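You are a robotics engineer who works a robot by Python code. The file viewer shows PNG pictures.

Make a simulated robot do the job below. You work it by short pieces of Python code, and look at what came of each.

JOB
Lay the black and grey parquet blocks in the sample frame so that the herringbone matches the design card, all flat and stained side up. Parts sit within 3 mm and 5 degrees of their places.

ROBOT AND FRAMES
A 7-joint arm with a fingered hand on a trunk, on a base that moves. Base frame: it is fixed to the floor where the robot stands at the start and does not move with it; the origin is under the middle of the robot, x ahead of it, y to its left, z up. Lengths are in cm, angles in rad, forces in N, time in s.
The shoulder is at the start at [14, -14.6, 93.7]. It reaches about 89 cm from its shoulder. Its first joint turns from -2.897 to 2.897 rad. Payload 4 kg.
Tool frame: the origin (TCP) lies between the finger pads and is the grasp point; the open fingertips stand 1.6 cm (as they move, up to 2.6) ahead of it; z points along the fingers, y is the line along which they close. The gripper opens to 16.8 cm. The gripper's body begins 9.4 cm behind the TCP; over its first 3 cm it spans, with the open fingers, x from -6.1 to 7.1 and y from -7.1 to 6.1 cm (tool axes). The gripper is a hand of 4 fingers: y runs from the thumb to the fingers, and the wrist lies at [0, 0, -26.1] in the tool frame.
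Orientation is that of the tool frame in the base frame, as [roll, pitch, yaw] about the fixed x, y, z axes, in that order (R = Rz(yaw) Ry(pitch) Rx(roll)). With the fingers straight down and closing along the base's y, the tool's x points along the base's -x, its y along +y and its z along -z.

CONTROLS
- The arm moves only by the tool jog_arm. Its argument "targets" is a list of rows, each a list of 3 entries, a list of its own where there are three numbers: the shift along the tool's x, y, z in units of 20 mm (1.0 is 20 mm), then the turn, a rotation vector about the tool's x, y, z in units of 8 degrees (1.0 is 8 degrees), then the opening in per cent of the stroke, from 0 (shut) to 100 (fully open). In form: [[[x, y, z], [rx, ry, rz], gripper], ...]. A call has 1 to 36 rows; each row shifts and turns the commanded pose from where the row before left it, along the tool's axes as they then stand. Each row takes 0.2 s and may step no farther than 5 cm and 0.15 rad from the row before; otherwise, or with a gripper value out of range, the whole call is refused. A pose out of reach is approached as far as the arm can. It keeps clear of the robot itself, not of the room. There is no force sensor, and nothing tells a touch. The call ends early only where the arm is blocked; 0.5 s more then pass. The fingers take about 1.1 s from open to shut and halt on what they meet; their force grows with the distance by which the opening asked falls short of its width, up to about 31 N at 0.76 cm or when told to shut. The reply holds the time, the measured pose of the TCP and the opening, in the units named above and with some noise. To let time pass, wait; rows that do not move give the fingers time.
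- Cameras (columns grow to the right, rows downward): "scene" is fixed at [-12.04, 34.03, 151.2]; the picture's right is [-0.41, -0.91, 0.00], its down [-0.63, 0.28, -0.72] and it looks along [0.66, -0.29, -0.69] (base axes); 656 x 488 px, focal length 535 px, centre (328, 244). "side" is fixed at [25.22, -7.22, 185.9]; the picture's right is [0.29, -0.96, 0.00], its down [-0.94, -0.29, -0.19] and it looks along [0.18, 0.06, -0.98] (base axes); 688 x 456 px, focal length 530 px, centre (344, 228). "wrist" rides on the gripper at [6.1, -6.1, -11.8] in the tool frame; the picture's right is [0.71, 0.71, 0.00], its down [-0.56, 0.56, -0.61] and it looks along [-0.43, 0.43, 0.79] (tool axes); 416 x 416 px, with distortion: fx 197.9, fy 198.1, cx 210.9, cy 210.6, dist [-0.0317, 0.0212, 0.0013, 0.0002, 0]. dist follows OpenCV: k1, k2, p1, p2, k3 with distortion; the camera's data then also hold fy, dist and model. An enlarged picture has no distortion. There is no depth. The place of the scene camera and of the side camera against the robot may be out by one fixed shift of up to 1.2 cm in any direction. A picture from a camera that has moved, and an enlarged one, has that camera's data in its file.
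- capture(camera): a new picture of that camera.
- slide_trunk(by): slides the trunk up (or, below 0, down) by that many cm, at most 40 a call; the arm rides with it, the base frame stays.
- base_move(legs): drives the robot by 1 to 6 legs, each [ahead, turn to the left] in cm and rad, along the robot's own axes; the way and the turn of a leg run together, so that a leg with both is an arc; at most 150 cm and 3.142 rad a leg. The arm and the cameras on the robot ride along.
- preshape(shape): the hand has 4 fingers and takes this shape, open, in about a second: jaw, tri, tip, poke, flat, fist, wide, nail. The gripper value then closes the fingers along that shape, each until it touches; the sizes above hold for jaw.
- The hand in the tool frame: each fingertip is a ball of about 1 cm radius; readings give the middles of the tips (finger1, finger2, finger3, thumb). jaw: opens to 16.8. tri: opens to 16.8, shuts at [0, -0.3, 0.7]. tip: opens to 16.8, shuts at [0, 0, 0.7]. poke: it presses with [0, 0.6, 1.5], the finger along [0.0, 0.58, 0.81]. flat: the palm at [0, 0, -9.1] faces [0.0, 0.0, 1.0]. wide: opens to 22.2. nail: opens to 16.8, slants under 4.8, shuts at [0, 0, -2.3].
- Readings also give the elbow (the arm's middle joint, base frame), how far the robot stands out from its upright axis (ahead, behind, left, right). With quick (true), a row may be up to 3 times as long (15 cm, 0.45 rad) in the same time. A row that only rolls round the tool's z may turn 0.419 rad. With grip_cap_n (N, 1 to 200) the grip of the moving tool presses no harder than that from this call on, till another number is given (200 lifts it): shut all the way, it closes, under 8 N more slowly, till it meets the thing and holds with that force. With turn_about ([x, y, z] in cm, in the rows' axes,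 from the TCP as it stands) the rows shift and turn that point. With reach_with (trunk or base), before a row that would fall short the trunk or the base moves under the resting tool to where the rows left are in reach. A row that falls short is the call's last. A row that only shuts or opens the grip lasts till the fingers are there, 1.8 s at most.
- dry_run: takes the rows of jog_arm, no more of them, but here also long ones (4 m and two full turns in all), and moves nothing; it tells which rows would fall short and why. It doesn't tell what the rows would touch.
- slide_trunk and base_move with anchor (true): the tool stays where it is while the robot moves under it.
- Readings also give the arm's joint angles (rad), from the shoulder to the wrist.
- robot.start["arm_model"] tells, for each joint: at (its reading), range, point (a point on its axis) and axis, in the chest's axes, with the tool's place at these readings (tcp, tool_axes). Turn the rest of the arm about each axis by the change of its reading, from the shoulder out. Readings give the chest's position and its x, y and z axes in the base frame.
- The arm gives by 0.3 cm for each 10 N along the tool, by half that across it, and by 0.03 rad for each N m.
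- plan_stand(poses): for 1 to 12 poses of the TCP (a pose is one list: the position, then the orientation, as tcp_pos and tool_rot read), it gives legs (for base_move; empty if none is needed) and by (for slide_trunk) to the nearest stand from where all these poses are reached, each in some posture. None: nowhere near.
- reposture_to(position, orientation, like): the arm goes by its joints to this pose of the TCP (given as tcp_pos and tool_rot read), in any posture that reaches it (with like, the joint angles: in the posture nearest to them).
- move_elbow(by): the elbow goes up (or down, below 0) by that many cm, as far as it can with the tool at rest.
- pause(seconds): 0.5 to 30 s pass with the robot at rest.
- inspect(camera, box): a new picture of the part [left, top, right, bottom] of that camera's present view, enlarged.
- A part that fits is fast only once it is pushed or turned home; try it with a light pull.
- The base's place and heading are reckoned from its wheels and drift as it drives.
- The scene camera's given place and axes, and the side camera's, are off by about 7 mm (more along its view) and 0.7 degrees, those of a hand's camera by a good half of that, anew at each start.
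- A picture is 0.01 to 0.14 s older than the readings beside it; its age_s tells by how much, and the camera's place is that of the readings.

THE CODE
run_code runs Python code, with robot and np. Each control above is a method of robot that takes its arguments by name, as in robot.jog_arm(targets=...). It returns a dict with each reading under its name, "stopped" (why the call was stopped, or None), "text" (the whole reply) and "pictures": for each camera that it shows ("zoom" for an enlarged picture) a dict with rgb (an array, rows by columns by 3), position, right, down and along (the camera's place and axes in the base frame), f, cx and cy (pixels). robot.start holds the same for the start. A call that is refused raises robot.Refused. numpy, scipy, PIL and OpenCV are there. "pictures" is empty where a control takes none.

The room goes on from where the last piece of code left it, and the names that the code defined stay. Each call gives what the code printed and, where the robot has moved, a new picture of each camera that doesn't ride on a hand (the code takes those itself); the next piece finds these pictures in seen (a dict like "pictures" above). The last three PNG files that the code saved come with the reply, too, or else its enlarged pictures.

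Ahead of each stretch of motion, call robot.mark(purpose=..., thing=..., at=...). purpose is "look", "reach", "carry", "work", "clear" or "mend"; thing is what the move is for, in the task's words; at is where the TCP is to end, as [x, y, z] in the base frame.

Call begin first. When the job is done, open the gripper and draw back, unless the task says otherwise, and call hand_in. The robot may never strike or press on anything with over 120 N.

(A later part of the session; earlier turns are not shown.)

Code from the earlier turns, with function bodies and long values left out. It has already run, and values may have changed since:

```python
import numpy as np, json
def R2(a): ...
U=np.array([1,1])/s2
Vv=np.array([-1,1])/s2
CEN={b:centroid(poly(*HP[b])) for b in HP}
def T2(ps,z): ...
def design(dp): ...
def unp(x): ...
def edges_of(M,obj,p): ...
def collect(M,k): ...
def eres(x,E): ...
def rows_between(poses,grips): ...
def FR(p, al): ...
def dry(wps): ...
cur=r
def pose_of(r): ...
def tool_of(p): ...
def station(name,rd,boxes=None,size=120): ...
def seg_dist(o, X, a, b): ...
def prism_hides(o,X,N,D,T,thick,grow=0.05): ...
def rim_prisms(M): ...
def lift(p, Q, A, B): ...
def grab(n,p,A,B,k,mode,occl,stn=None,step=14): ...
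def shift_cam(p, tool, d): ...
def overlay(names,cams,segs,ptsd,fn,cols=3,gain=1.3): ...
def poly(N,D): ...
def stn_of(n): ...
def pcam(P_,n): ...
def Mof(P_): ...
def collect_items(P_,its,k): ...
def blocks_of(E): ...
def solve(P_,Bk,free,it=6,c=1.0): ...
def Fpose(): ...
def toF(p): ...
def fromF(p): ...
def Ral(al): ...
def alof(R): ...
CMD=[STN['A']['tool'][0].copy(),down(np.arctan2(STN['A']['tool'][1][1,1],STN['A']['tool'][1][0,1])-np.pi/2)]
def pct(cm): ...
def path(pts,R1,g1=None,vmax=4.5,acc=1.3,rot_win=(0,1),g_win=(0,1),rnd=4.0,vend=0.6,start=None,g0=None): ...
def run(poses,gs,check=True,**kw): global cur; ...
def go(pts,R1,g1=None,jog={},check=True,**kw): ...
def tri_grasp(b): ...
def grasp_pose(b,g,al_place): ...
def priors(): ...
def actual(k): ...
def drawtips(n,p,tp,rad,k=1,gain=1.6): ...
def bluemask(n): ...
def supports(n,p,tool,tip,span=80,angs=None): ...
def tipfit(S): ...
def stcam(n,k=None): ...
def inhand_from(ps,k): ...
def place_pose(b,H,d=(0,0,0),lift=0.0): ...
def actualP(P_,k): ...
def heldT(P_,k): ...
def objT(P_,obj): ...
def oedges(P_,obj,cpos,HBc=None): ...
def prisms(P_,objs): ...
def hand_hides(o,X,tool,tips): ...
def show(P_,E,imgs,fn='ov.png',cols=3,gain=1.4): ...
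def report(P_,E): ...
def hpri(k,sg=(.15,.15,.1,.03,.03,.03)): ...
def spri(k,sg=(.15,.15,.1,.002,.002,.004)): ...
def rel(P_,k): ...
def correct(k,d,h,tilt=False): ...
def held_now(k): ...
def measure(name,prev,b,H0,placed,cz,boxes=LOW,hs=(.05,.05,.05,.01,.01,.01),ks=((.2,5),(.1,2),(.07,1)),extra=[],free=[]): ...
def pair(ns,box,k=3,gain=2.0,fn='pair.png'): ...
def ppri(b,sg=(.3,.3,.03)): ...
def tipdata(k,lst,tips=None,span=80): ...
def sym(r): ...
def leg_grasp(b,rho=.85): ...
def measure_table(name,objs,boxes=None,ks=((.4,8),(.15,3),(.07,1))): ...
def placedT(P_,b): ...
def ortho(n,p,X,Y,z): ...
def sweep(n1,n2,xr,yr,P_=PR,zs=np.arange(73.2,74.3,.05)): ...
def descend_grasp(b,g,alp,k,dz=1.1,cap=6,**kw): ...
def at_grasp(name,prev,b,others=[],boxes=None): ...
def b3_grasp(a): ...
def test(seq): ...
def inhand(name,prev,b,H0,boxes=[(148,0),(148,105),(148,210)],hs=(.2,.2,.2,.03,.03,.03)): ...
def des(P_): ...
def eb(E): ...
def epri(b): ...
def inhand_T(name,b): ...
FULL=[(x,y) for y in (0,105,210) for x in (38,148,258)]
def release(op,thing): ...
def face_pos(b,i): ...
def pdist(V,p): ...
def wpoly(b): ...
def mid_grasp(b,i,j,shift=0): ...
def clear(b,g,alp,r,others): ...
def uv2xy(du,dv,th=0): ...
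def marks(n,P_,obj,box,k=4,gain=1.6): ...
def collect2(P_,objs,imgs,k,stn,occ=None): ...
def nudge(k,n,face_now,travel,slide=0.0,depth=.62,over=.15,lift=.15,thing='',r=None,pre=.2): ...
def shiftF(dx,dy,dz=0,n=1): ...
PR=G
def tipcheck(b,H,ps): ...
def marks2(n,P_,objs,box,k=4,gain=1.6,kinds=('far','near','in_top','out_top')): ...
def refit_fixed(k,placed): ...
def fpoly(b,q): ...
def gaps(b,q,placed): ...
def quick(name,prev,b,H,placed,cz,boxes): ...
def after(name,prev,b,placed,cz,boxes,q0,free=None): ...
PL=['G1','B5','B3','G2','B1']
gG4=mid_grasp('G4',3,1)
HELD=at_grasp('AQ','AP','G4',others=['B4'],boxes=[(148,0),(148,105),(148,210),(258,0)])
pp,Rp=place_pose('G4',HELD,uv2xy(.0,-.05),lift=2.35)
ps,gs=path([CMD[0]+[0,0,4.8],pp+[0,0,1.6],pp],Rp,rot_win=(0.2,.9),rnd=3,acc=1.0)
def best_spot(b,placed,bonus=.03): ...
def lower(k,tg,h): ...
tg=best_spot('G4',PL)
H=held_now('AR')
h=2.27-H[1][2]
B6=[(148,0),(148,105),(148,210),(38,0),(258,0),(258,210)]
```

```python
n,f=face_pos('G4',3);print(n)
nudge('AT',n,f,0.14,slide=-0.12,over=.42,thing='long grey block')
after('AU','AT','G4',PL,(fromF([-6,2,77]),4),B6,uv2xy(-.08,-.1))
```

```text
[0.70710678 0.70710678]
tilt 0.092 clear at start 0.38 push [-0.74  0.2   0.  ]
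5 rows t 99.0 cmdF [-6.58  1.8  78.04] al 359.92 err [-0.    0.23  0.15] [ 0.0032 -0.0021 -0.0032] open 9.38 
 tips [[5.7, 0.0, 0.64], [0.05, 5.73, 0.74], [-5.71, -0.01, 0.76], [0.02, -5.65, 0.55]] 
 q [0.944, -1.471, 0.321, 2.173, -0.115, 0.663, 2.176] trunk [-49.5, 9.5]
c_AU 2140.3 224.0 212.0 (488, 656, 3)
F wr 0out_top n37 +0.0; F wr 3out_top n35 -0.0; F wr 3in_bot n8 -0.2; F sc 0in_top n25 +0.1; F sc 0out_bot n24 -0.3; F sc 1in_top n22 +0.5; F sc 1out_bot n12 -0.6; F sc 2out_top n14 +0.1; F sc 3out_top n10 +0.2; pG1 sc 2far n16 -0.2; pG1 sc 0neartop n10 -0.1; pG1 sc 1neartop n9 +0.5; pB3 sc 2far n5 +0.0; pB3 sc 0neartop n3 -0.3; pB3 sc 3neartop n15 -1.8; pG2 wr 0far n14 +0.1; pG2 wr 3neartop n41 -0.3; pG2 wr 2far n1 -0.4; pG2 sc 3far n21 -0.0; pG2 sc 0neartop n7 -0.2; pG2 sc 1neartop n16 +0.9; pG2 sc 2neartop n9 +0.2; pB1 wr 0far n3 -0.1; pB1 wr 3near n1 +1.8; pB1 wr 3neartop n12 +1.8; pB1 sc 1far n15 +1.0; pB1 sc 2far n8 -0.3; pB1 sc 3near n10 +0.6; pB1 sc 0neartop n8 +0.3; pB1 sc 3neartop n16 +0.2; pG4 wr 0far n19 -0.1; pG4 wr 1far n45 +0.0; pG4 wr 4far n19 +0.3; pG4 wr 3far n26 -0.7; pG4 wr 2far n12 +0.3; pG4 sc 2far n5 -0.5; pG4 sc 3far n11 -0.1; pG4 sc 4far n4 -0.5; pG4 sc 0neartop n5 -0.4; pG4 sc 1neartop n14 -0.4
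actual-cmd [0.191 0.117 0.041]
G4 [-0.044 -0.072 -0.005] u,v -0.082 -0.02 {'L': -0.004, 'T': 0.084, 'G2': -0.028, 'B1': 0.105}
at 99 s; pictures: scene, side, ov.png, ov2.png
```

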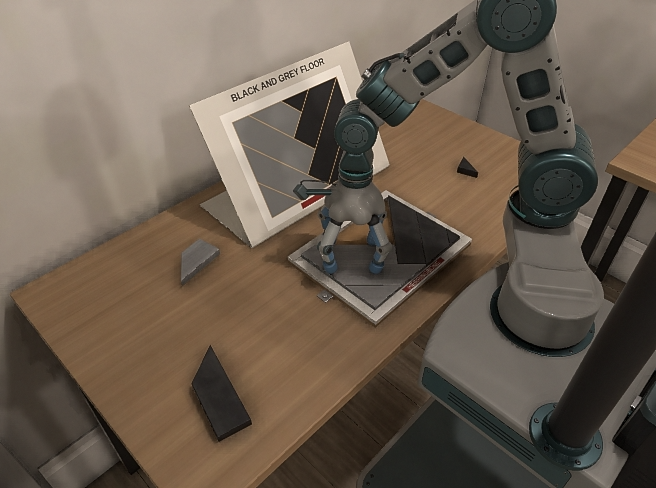

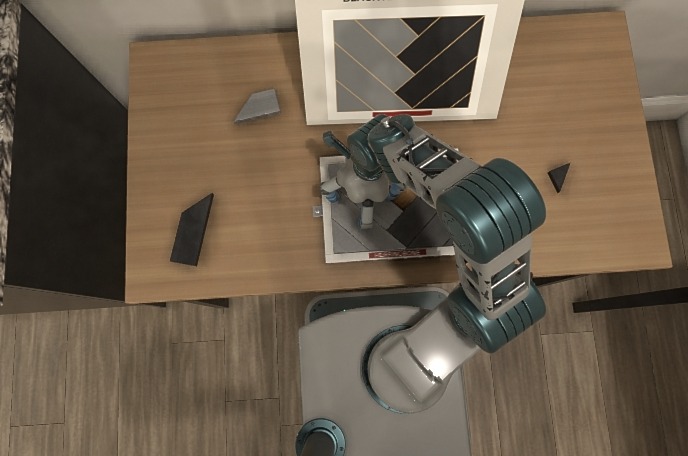

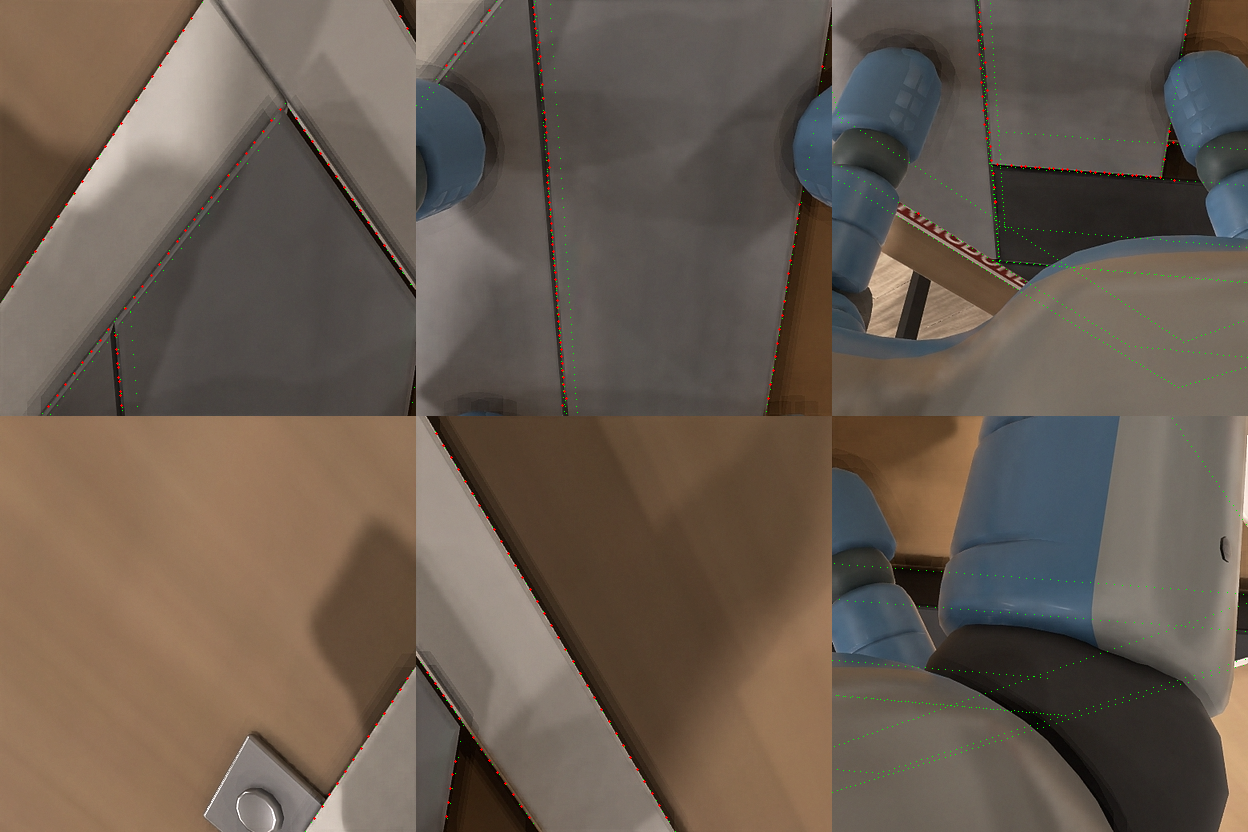

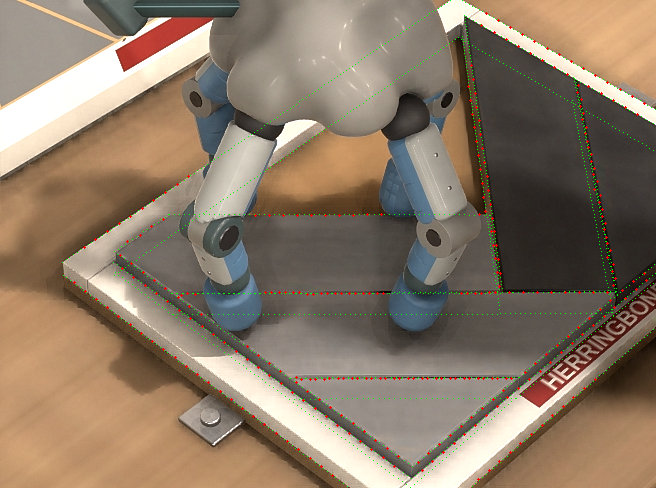

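```python
PL=['G1','B5','B3','G2','B1','G4']
gB2=mid_grasp('B2',3,1,1.0);print(gB2+CEN['B2']);clear('B2',gB2,90,5.8,['G3'])
xy,al=grasp_pose('B2',gB2,90)
robot.mark(purpose='reach',thing='medium black block',at=np.r_[xy,76.3].round(1).tolist())
p0=CMD[0].copy()
go([p0+np.r_[R2(Fpose()[1])@U*.6,4.0],np.r_[xy,82.3],np.r_[xy,79.5]],Ral(al),pct(2*(5.8-.95)),g_win=(.2,.8),rot_win=(.12,.95),rnd=3)
measure_table('AV',['B2'],boxes=[(148,0),(148,105),(148,210)])
```

```text
[4.03884317 4.34874855]
B2 [-43.5  -4.1] 121.0 [[0.38, 22.64], [0.38, 30.91], [0.38, 29.93], [0.38, 21.3]]
18 rows t 103.2 cmdF [-43.51  -4.1   79.5 ] al 120.95 err [-0.19  0.39 -0.06] [ 0.0034 -0.0015 -0.0022] open 9.58 
 tips [[5.7, 0.0, 0.64], [0.05, 5.73, 0.74], [-5.74, 0.0, 0.7], [0.06, -5.83, 0.58]] 
 q [0.101, -1.386, 0.703, 1.449, 0.002, 0.984, 0.754] trunk [-49.5, 9.5]
actual-cmd [-0.124  0.278  0.057] [ 0.0043 -0.0015 -0.0029] st [-0.016  0.047  0.036  0.    -0.001  0.001] sd [0.007 0.007 0.01  0.001 0.001 0.001]
B2 wr 0near n32 -0.3; B2 wr 1far n37 -0.1; B2 wr 0neartop n34 +0.5; B2 wr 2far n15 -0.1; B2 wr 3far n27 +0.0
at 103 s; pictures: scene, side, ov.png
```

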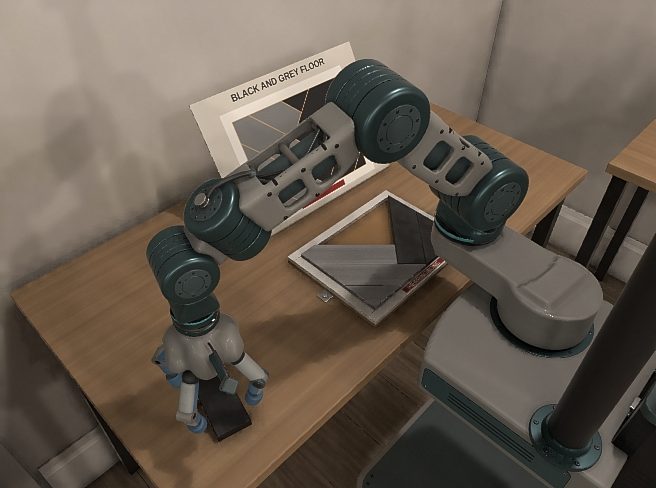

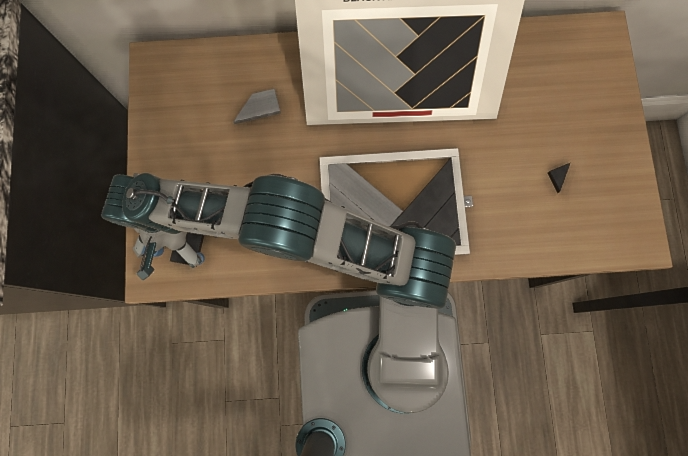

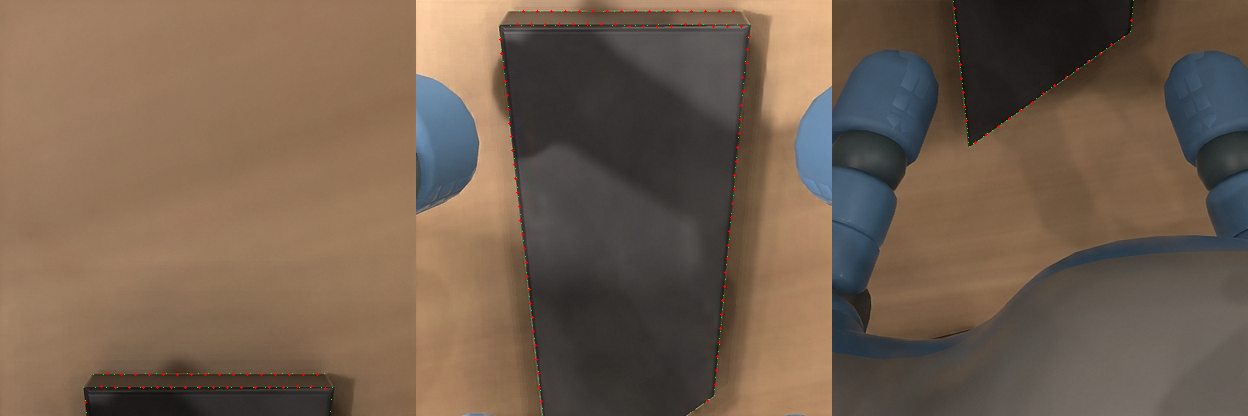

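```python
descend_grasp('B2',gB2,90,'AV',dz=0.95,cap=6)
HELD=at_grasp('AW','AV','B2',boxes=[(148,0),(148,105),(148,210)])
assert 0.6<HELD[1][2]<1.04 and 7.6<cur['opening']<8.3
tg=best_spot('B2',PL)
pp,Rp=place_pose('B2',HELD,tg,lift=2.35);print(toF(pp),alof(Rp))
ps,gs=path([CMD[0]+[0,0,4.8],pp+[0,0,1.6],pp],Rp,rot_win=(0.2,.9),rnd=3,acc=1.0)
print('gap to card',tipcheck('B2',HELD,ps))
robot.mark(purpose='carry',thing='medium black block',at=(pp-[0,0,.9]).round(1).tolist())
run(ps,gs)
measure('AX','X0','B2',HELD,PL,(fromF([4,4,77]),4),boxes=FULL,hs=(.02,.02,.02,.003,.003,.004),ks=((.35,8),(.15,3),(.07,1)));
```

```text
6 rows t 105.5 cmdF [-43.21  -4.08  76.3 ] al 121.12 err [-0.1   0.19 -0.06] [ 0.0019 -0.0002 -0.0051] open 7.98 
 tips [[4.98, -0.02, 0.55], [-0.03, 5.07, 0.74], [-4.75, 0.03, 0.67], [0.04, -4.9, 0.57]] 
 q [0.119, -1.4, 0.787, 1.47, 0.0, 0.881, 0.75] trunk [-49.9, 9.1]
reading-expected [ 0.126 -0.095 -0.042]
block moved [-0.009 -0.067 -0.001] tcp above top 0.824
B2 wr 0near n38 -0.0; B2 wr 1far n25 -0.1; B2 wr 3far n22 -0.2; B2 wr 0neartop n21 +1.2; B2 wr 2far n13 +0.1
in hand [-0.802  0.506  0.825]
best [-0.08 -0.06] {'R': 0.09, 'T': 0.106, 'B1': 0.152, 'G4': 0.067}
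[ 4.00223032  4.35244617 79.37303628] 89.88739201327189
gap to card 9.7
16 rows t 109.1 cmdF [ 4.    4.35 79.37] al 89.89 err [-0.19  0.26 -0.2 ] [ 0.0081  0.0013 -0.005 ] open 7.91 
 tips [[4.88, 0.03, 0.64], [0.03, 4.89, 0.78], [-4.83, 0.04, 0.61], [0.04, -4.9, 0.57]] 
 q [0.998, -1.279, 0.225, 2.26, -0.009, 0.654, 0.3] trunk [-49.9, 9.1]
c_AX 2140.3 120.0 328.0 (488, 656, 3)
actual-cmd [-0.093  0.15  -0.139] [ 0.0117  0.0003 -0.0034] st [ 0.044 -0.187  0.023  0.006 -0.002  0.001] sd [0.004 0.004 0.005 0.001 0.001 0.   ]
in hand [-0.001 -0.018 -0.048 -0.002 -0.002  0.   ] [0.003 0.003 0.009 0.002 0.002 0.001]
B2 bottom offset [-0.272 -0.107] turn -0.0039 bottom above floor [2.3  2.26 2.19 2.26]
F wr 3in_bot n10 +1.8; F wr 3out_top n12 +0.0; F wr 2out_top n1 +0.1; F sc 0in_top n12 +0.1; F sc 0out_bot n6 -0.1; F sc 1in_top n18 +0.3; F sc 1out_bot n2 -0.2; F sc 2out_top n14 +0.2; F sc 3in_bot n9 -0.2; F sc 3out_top n17 +0.1; pB5 sc 1far n4 +0.0; pB5 sc 0neartop n3 +0.9; pB5 sc 2neartop n5 -0.2; pB3 wr 0far n7 -0.4; pB3 wr 3neartop n35 +1.0; pB3 sc 1far n5 +0.5; pB3 sc 2far n9 +0.1; pB3 sc 0neartop n8 +0.6; pB3 sc 3neartop n13 -1.7; pG2 wr 3neartop n80 -0.0; pG2 sc 3far n28 -0.2; pG2 sc 0neartop n9 -0.2; pG2 sc 2neartop n8 +0.1; pB1 wr 0far n25 +0.3; pB1 wr 1far n35 +2.5; pB1 wr 3neartop n29 -0.3; pB1 wr 2far n1 -0.6; pB1 sc 1far n14 +1.1; pB1 sc 3near n1 +0.6; pB1 sc 0neartop n8 +0.4; pB1 sc 3neartop n6 +0.2; pG4 wr 1far n47 -0.2; pG4 wr 2far n28 -0.1; pG4 wr 3far n62 -0.1; pG4 sc 2far n5 -0.5; pG4 sc 3far n22 +0.0; pG4 sc 4far n4 -0.8; pG4 sc 0neartop n5 -0.4; pG4 sc 1neartop n23 -0.0; hAX wr 0near n38 +0.1; hAX wr 1far n25 +0.2; hAX wr 3far n20 -0.1; hAX wr 0neartop n21 +0.0; hAX wr 2far n12 +0.2; hAX sc 0near n7 -0.5; hAX sc 1far n5 -0.4; hAX sc 3near n1 -1.0; hAX sc 0neartop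 n7 -0.9; hAX sc 3neartop n1 +1.4
at 109 s; pictures: scene, side, ov.png, ov2.png
```

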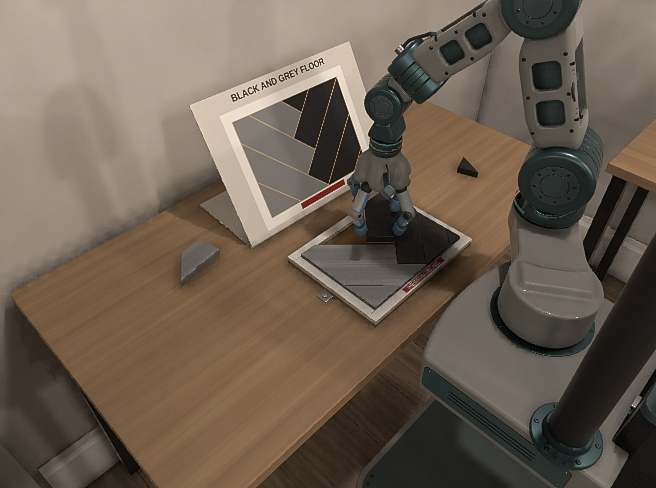

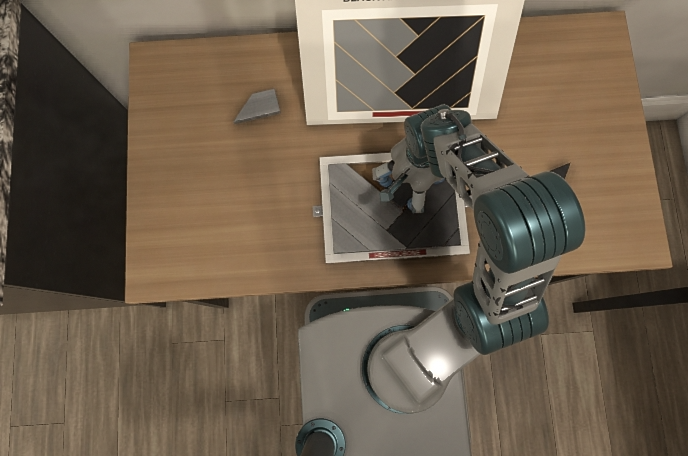

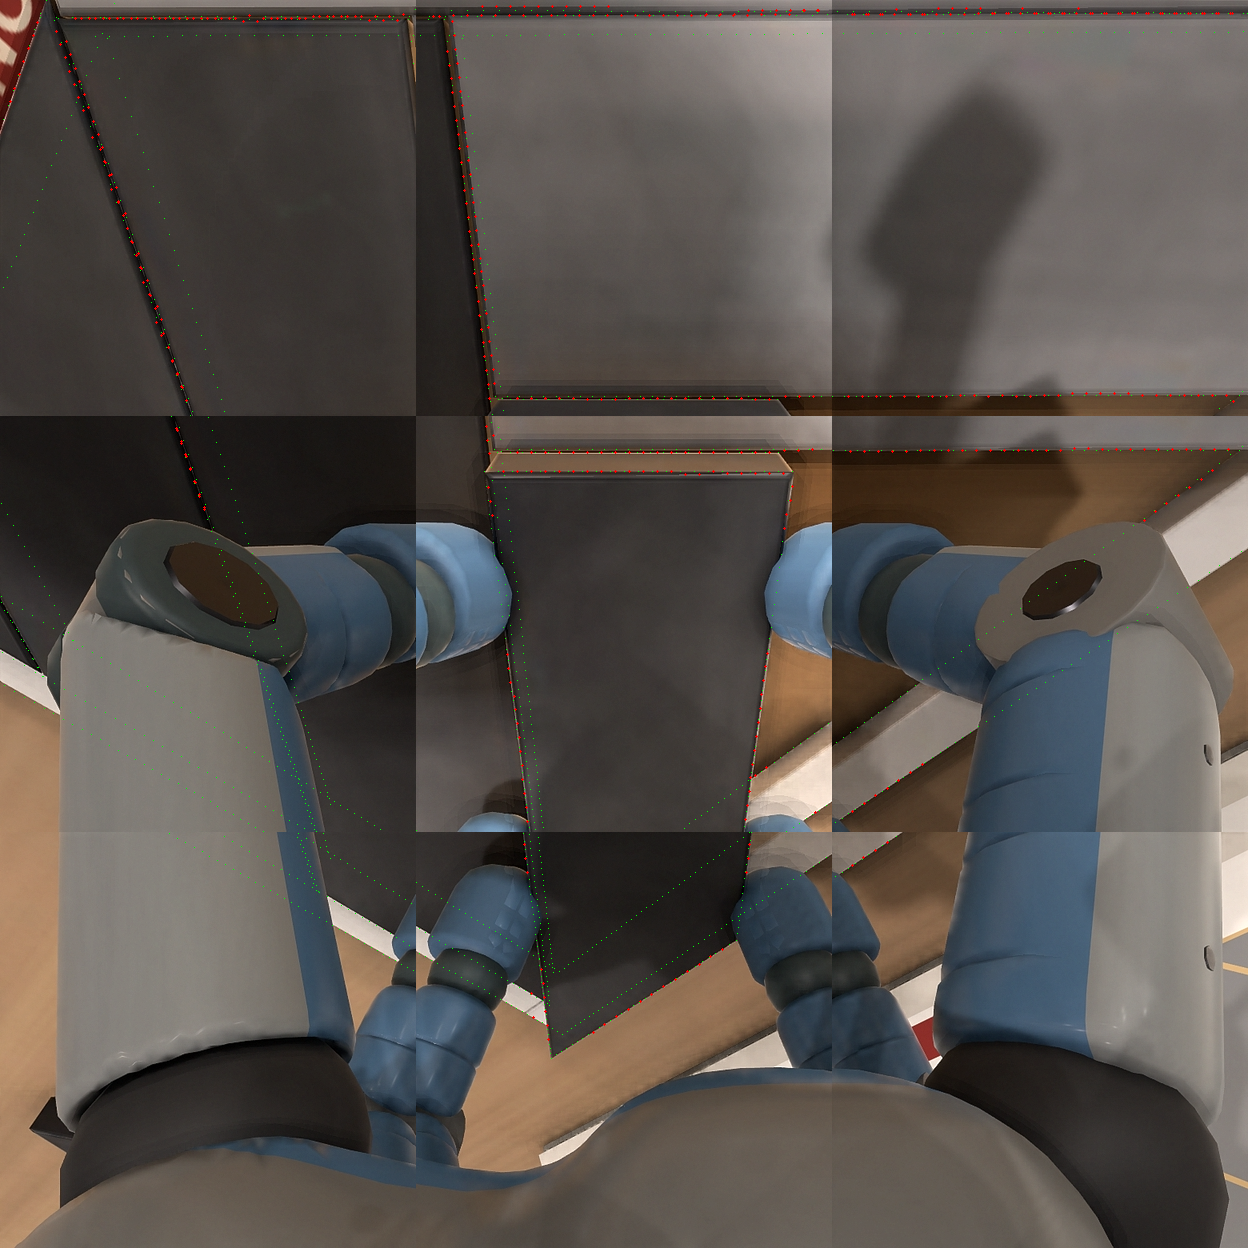

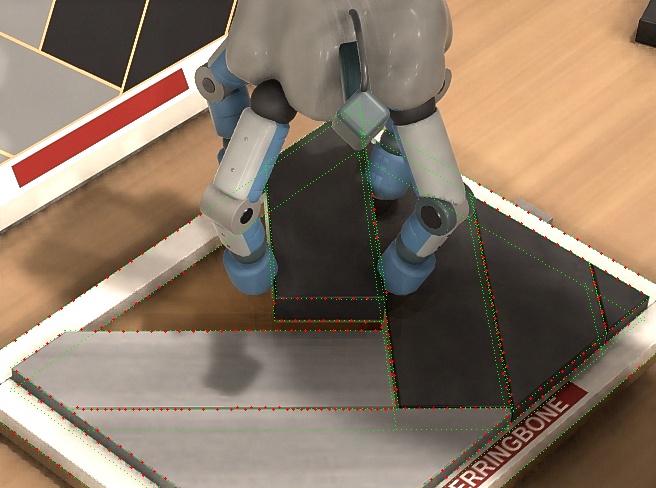

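```python
import inspect as _i
H=held_now('AX');print(H[1])
robot.mark(purpose='carry',thing='medium black block',at=correct('AX',tg,2.27-H[1][2])[0].round(1).tolist())
lower('AX',tg,2.27-H[1][2])
q,g=quick('AY','AX','B2',H,PL,(fromF([4,4,77]),4),FULL)
```

```text
[-0.80301333  0.48784303  0.77691647]
B2 bottom offset [-0.272 -0.107] turn -0.0039 bottom above floor [2.3  2.26 2.19 2.26]
B2 bottom offset [-0.272 -0.107] turn -0.0039 bottom above floor [2.3  2.26 2.19 2.26]
3 rows t 110.1 cmdF [ 4.2   4.4  78.61] al 90.11 err [ 0.03  0.34 -0.09] [ 0.0081  0.0013 -0.0089] open 7.91 
 tips [[4.88, 0.03, 0.64], [0.03, 4.89, 0.78], [-4.83, 0.04, 0.61], [0.04, -4.9, 0.57]] 
 q [1.0, -1.274, 0.25, 2.262, -0.007, 0.628, 0.293] trunk [-49.5, 9.5]
c_AY 2140.3 120.0 328.0 (488, 656, 3)
F wr 3in_bot n10 +0.3; F wr 3out_top n10 -0.1; F wr 2out_top n2 +0.4; F sc 0in_top n12 +0.1; F sc 0out_bot n6 -0.1; F sc 1in_top n18 +0.3; F sc 1out_bot n2 -0.1; F sc 2out_top n15 +0.2; F sc 3in_bot n7 -0.0; F sc 3out_top n17 +0.1; pB5 sc 1far n4 +0.0; pB5 sc 0neartop n3 +0.9; pB5 sc 2neartop n5 -0.2; pB3 wr 3neartop n35 +1.6; pB3 sc 1far n5 +0.5; pB3 sc 2far n9 +0.1; pB3 sc 0neartop n8 +0.6; pB3 sc 3neartop n13 -1.8; pG2 sc 3far n28 -0.2; pG2 sc 0neartop n9 -0.2; pG2 sc 2neartop n8 +0.1; pB1 wr 1far n33 +0.2; pB1 wr 3neartop n32 -0.1; pB1 wr 2far n1 -0.3; pB1 sc 1far n13 +1.2; pB1 sc 0neartop n8 +0.4; pB1 sc 3neartop n5 +0.1; pG4 wr 2far n28 -0.2; pG4 wr 3far n100 +0.0; pG4 sc 2far n5 -0.5; pG4 sc 3far n22 +0.0; pG4 sc 4far n4 -0.8; pG4 sc 0neartop n5 -0.4; pG4 sc 1neartop n23 -0.0; hAY wr 0near n38 +0.2; hAY wr 1far n25 +0.4; hAY wr 3far n20 -0.4; hAY wr 0neartop n21 +0.1; hAY wr 2far n12 +0.2; hAY sc 0near n7 -0.1; hAY sc 1far n5 +0.2; hAY sc 3near n1 -1.2; hAY sc 0neartop n7 -0.7; hAY sc 3neartop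 n1 +0.8
B2 bottom offset [-0.016 -0.01 ] turn -0.0018 bottom above floor [1.49 1.47 1.44 1.47]
u,v -0.018 0.004 {'R': 0.017, 'T': 0.057, 'B1': 0.154, 'G4': 0.153}
at 110 s; pictures: scene, side, ov.png, ov2.png
```

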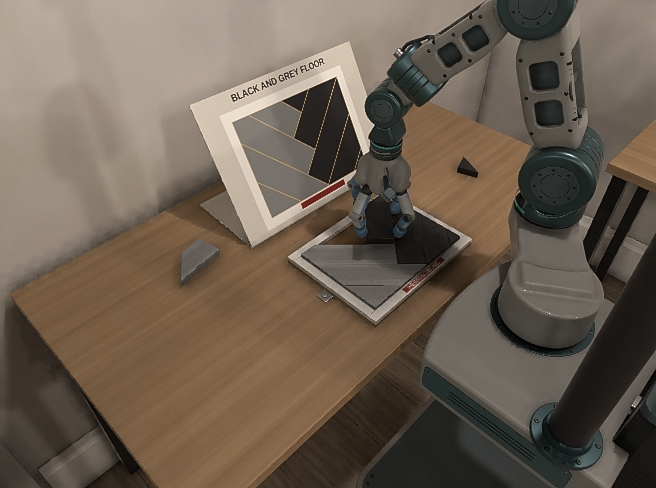

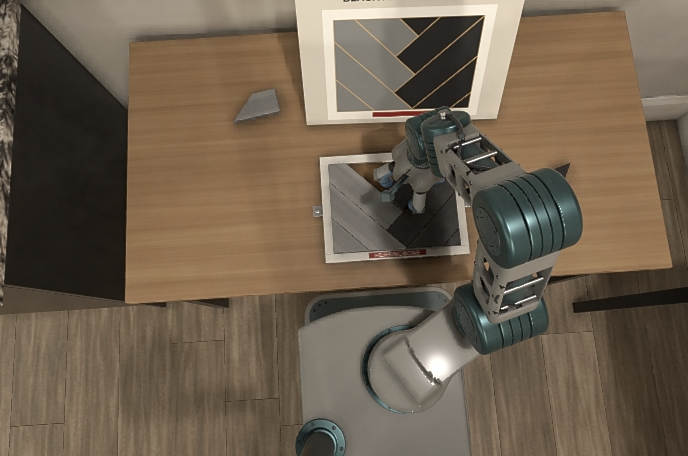

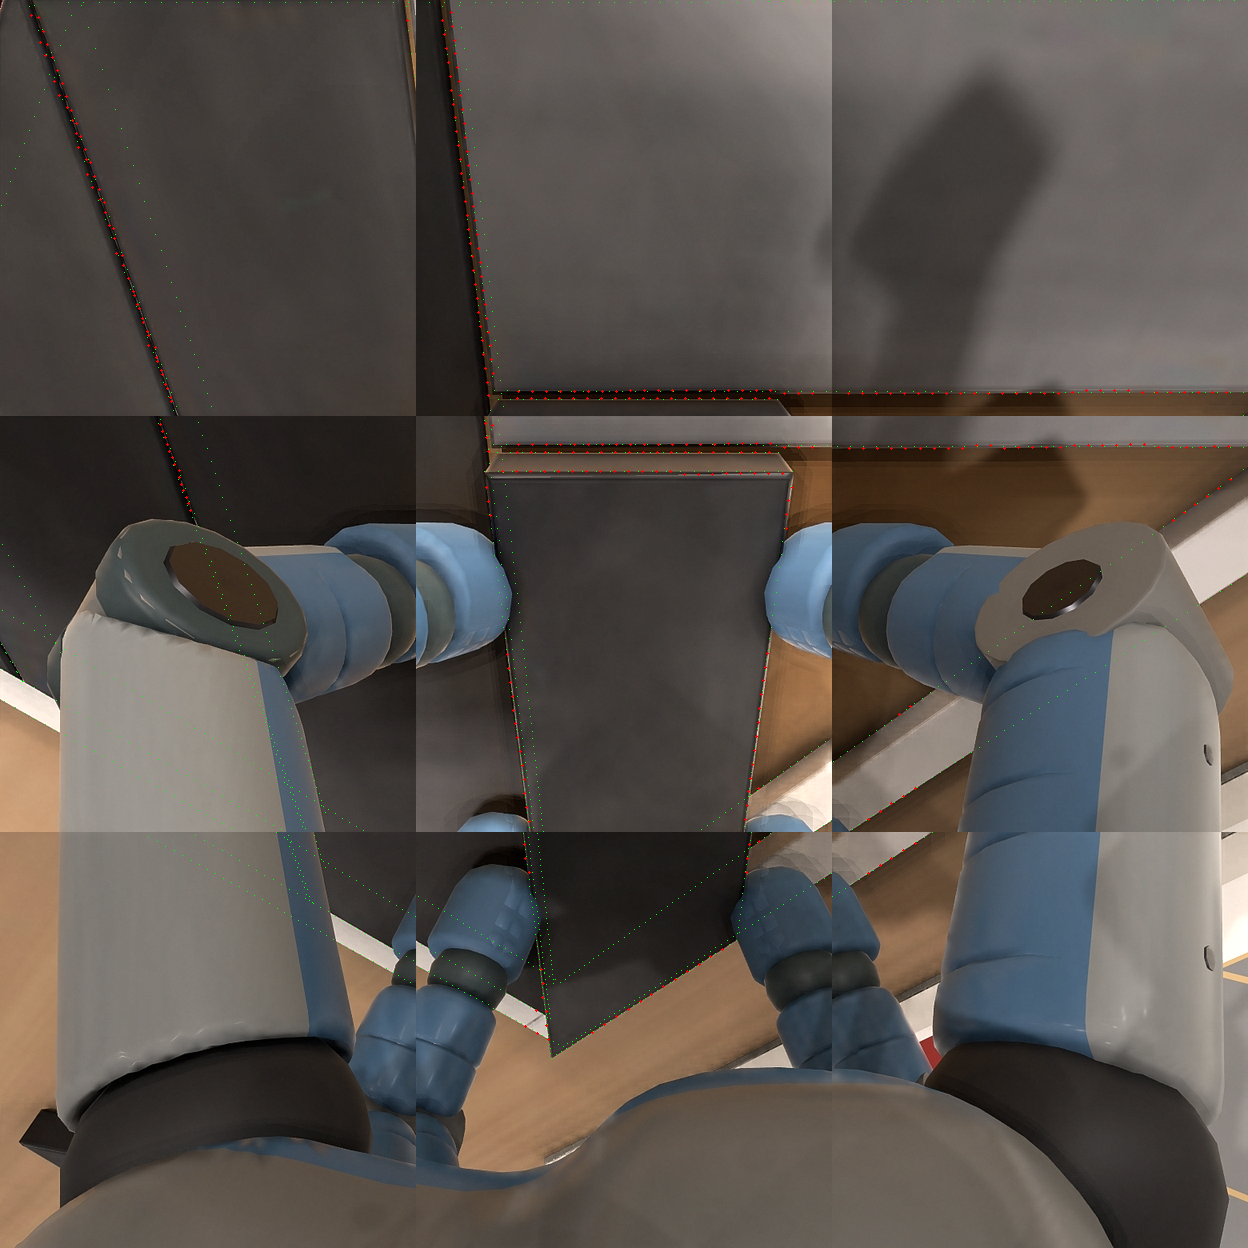

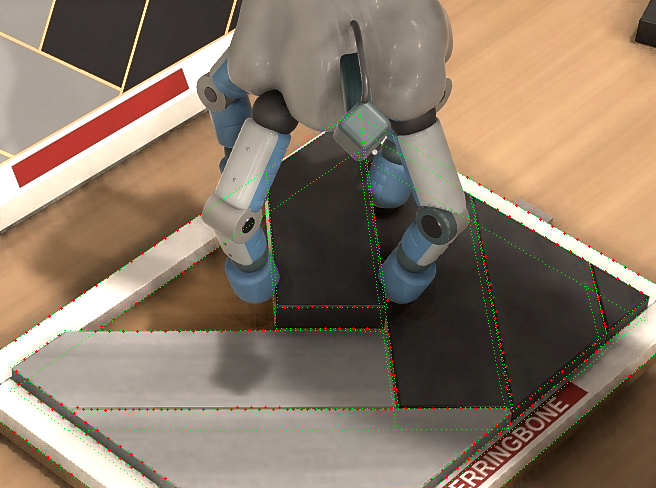

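```python
release(2*(5.6-.95),'medium black block')
after('AZ','AY','B2',PL,(fromF([4,4,77]),4),FULL,q)
```

```text
2 rows t 111.2 cmdF [ 4.2   4.4  78.61] al 90.11 err [ 0.02  0.33 -0.04] [ 0.0035  0.002  -0.0069] open 9.34 
 tips [[5.55, -0.03, 0.59], [0.02, 5.56, 0.64], [-5.62, 0.07, 0.58], [-0.04, -5.69, 0.59]] 
 q [1.0, -1.274, 0.248, 2.264, -0.007, 0.63, 0.293] trunk [-49.5, 9.5]
c_AZ 2140.3 120.0 328.0 (488, 656, 3)
F wr 3in_bot n14 +0.2; F wr 3out_top n24 -0.1; F wr 2out_top n3 +0.5; F sc 0in_top n12 +0.1; F sc 0out_bot n6 -0.1; F sc 1in_top n18 +0.3; F sc 1out_bot n2 -0.1; F sc 2out_top n14 +0.2; F sc 3in_bot n9 -0.1; F sc 3out_top n16 +0.1; pB5 sc 1far n4 +0.0; pB5 sc 0neartop n3 +0.9; pB5 sc 2neartop n5 -0.2; pB3 wr 3neartop n36 +1.7; pB3 sc 1far n5 +0.5; pB3 sc 2far n9 +0.1; pB3 sc 0neartop n8 +0.6; pB3 sc 3neartop n13 -1.7; pG2 sc 3far n31 -0.2; pG2 sc 0neartop n9 -0.3; pG2 sc 2neartop n8 +0.1; pB1 wr 1far n31 +0.2; pB1 wr 3neartop n69 +0.1; pB1 wr 2far n2 -0.2; pB1 sc 1far n13 +1.2; pB1 sc 0neartop n8 +0.4; pB1 sc 3neartop n17 +0.3; pG4 wr 2far n28 -0.2; pG4 wr 3far n100 +0.1; pG4 sc 2far n5 -0.5; pG4 sc 3far n22 +0.1; pG4 sc 4far n4 -0.8; pG4 sc 0neartop n5 -0.4; pG4 sc 1neartop n22 -0.0; pB2 wr 0neartop n25 +2.2; pB2 wr 1far n38 +0.0; pB2 wr 3far n30 -0.7; pB2 wr 2far n15 +0.1; pB2 sc 1far n12 -0.3; pB2 sc 2far n3 +0.0; pB2 sc 3near n2 +0.8; pB2 sc 0neartop n7 +1.2; pB2 sc 3neartop n3 +0.6
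actual-cmd [-0.034  0.121 -0.163]
B2 [-0.042 -0.017 -0.017] u,v -0.042 0.017 {'R': -0.028, 'T': 0.075, 'B1': 0.029, 'G4': 0.108}
at 111 s; pictures: scene, side, ov.png, ov2.png
```

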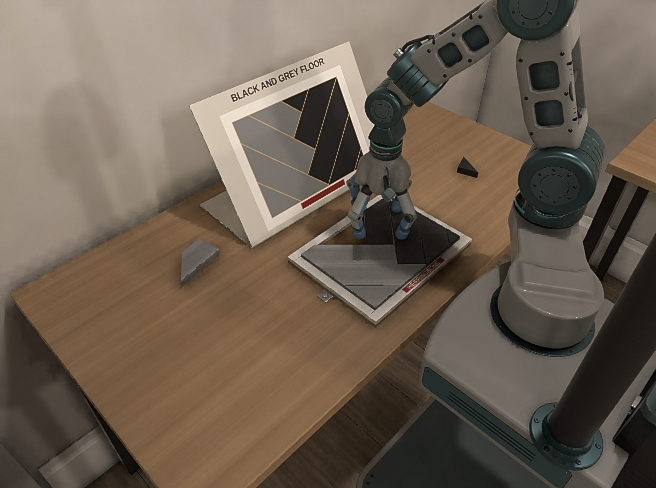

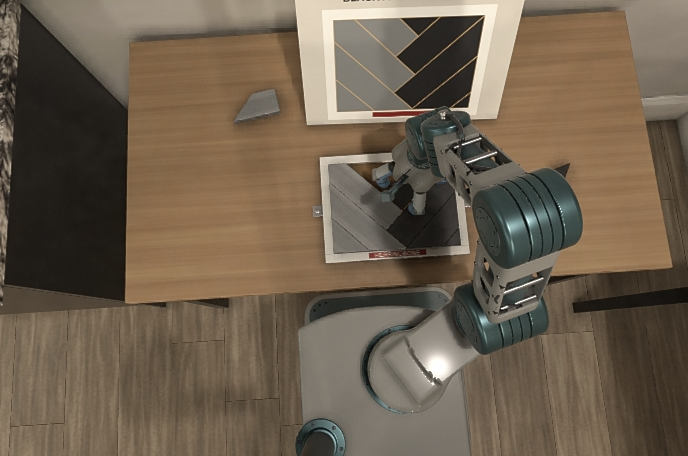

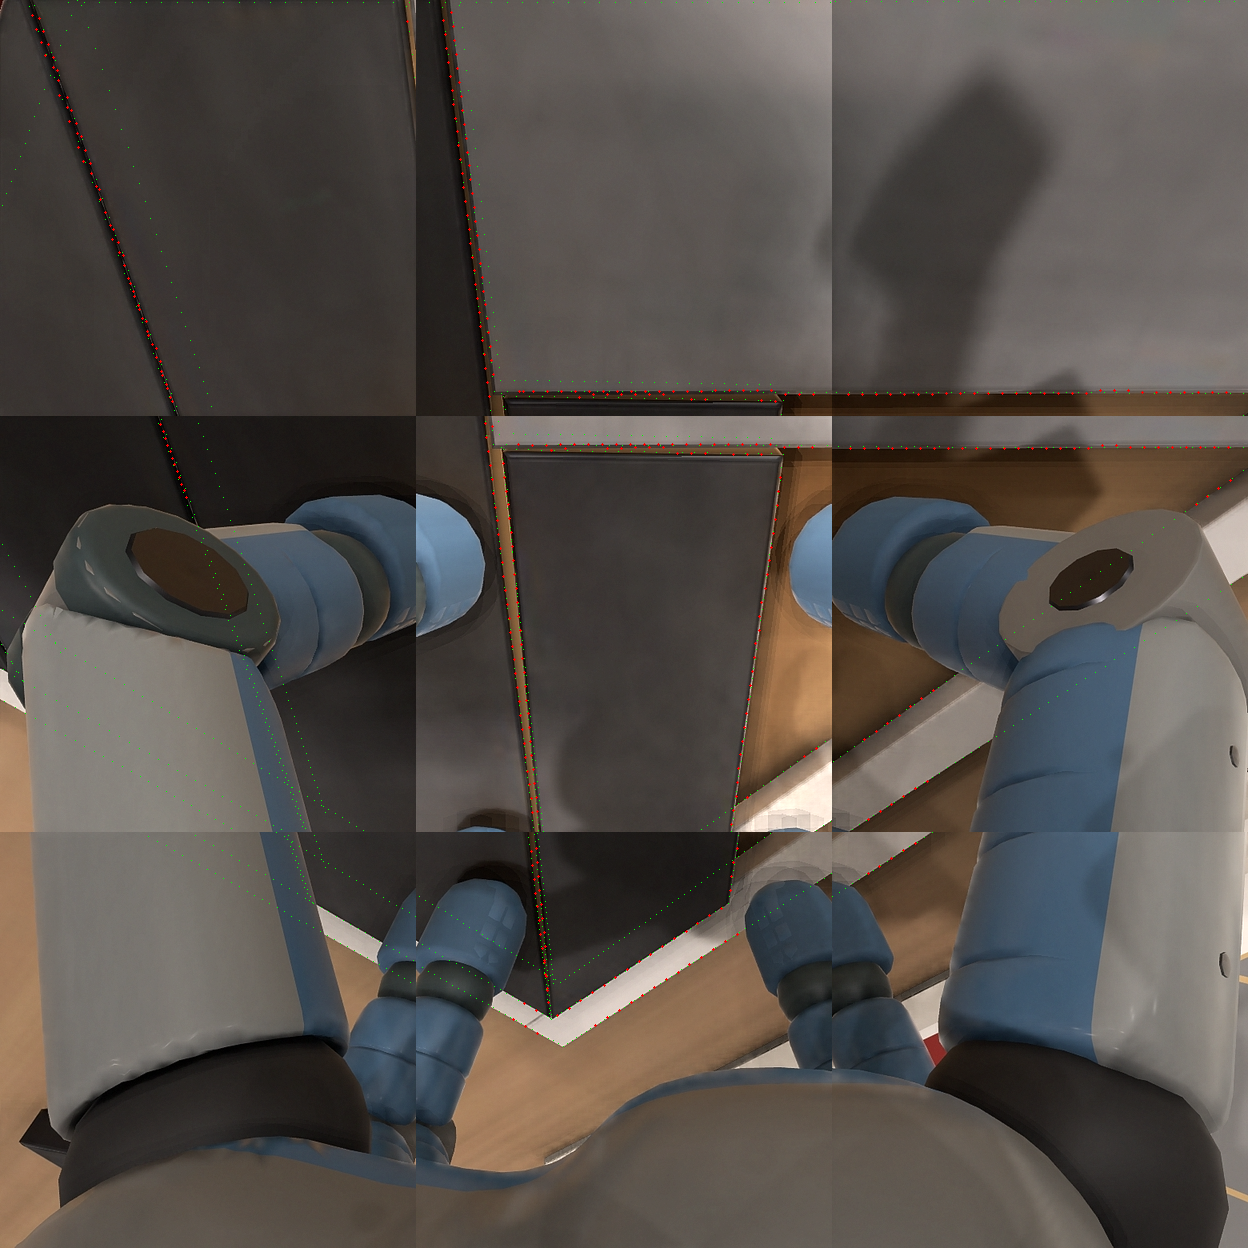

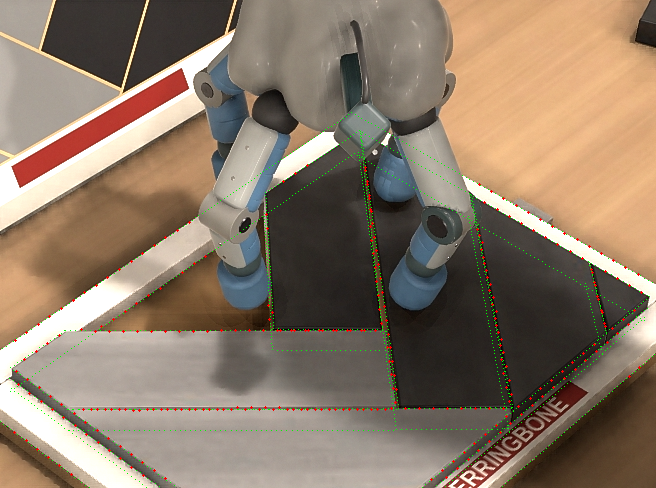

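```python
def polyF(b,q=None):
    N,D=des(PR)[b];q=PR['p'+b] if q is None else q
    V=np.array([np.linalg.solve(np.array([N[i-1],N[i]]),[D[i-1],D[i]]) for i in range(len(N))])
    return V@R2(q[2]).T+CEN[b]+q[:2]
for b in ('B2','B1','G4'):
    V=polyF(b);print(b,np.c_[V@U,V@Vv].round(2).tolist())
for b in ('G3','B4'):
    V=polyF(b,np.zeros(3));print(b,np.c_[V@U,V@Vv].round(2).tolist(),V.round(2).tolist())
pa,Ra=actual('AZ');r=cur['opening']/2+.95
S=np.array([[1,0],[0,1],[-1,0],[0,-1]])*(r+.3);S=np.c_[S,np.full(4,1.05)]
for s in S:
    f=toF(pa+Ra@s);print(f.round(2),round(f[:2]@U,2),round(f[:2]@Vv,2))
print(face_pos('B2',3),face_pos('B2',1))
```

```text
B2 [[0.19, 3.07], [0.1, -2.37], [16.11, -2.64], [10.77, 2.89]]
B1 [[-5.37, -2.64], [-5.38, -8.05], [10.62, -8.08], [16.04, -2.68]]
G4 [[-2.52, 16.17], [-5.39, 13.32], [-5.47, -2.51], [0.01, -2.54], [0.09, 13.53]]
G3 [[0.2, 13.48], [0.2, 3.01], [5.61, 3.01], [5.61, 8.07]] [[-9.39, 9.68], [-1.99, 2.27], [1.84, 6.1], [-1.74, 9.68]]
B4 [[5.69, 8.0], [5.69, 3.01], [10.68, 3.01]] [[-1.63, 9.68], [1.9, 6.16], [5.42, 9.68]]
[-1.85  4.43 77.43] 1.82 4.44
[ 4.08 10.33 77.42] 10.19 4.42
[ 9.98  4.39 77.37] 10.17 -3.95
[ 4.05 -1.51 77.38] 1.8 -3.93
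(array([-0.70710678,  0.70710678]), np.float64(2.953508468456084)) (array([ 0.70710678, -0.70710678]), np.float64(2.4806857599937837))
at 111 s; pictures: none, as the robot has not moved
```

```python
n,f=face_pos('B2',3)
nudge('AZ',n,f,travel=.17,slide=.12,over=.40,thing='medium black block')
q0=PR['pB2'].copy();q0[2]=-.002;q0[:2]+=-.14*Vv-.03*U
after('BA','AZ','B2',PL,(fromF([4,4,77]),4),FULL,q0)
```

```text
tilt 0.092 clear at start 0.5 push [-0.43 -0.65  0.  ]
5 rows t 112.5 cmdF [ 4.79  3.66 78.32] al 89.99 err [-0.19  0.33 -0.06] [0.0053 0.0024 0.001 ] open 9.35 
 tips [[5.55, -0.03, 0.59], [0.02, 5.73, 0.7], [-5.62, 0.07, 0.58], [0.0, -5.58, 0.6]] 
 q [0.956, -1.265, 0.274, 2.241, 0.047, 0.707, 0.284] trunk [-49.5, 9.5]
c_BA 2140.3 120.0 328.0 (488, 656, 3)
F wr 3in_bot n6 +0.4; F wr 2out_top n4 +1.0; F wr 3out_top n11 -0.5; F sc 0in_top n12 +0.1; F sc 0out_bot n6 -0.1; F sc 1in_top n18 +0.3; F sc 1out_bot n2 -0.2; F sc 2out_top n13 +0.2; F sc 3in_bot n8 -0.1; F sc 3out_top n18 +0.1; pB5 wr 2neartop n3 +0.7; pB5 sc 1far n4 +0.0; pB5 sc 0neartop n3 +1.0; pB5 sc 2neartop n5 -0.1; pB3 wr 0far n21 -0.1; pB3 wr 3neartop n36 +0.7; pB3 wr 1far n3 +0.0; pB3 sc 1far n5 +0.4; pB3 sc 2far n8 +0.1; pB3 sc 0neartop n8 +0.6; pB3 sc 3neartop n11 -1.8; pG2 sc 3far n31 -0.2; pG2 sc 0neartop n9 -0.3; pG2 sc 2neartop n8 +0.1; pB1 wr 1far n33 +0.3; pB1 wr 3neartop n64 -0.0; pB1 wr 2far n5 +0.2; pB1 sc 1far n12 +1.2; pB1 sc 0neartop n8 +0.4; pB1 sc 3neartop n17 -1.8; pG4 wr 2far n28 -0.1; pG4 wr 3far n55 -1.8; pG4 sc 2far n5 -0.5; pG4 sc 3far n22 +0.1; pG4 sc 4far n4 -0.8; pG4 sc 0neartop n5 -0.4; pG4 sc 1neartop n22 -0.0; pB2 wr 0neartop n35 +0.4; pB2 wr 1far n37 -0.1; pB2 wr 3far n18 -1.6; pB2 wr 2far n13 +0.4; pB2 sc 1far n12 -0.1; pB2 sc 2far n1 +0.7; pB2 sc 0neartop n7 -0.9
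actual-cmd [-0.104  0.259 -0.075]
B2 [-0.052 -0.215 -0.001] u,v -0.189 -0.115 {'R': 0.059, 'T': 0.261, 'B1': 0.028, 'G4': -0.02}
at 113 s; pictures: scene, side, ov.png, ov2.png
```

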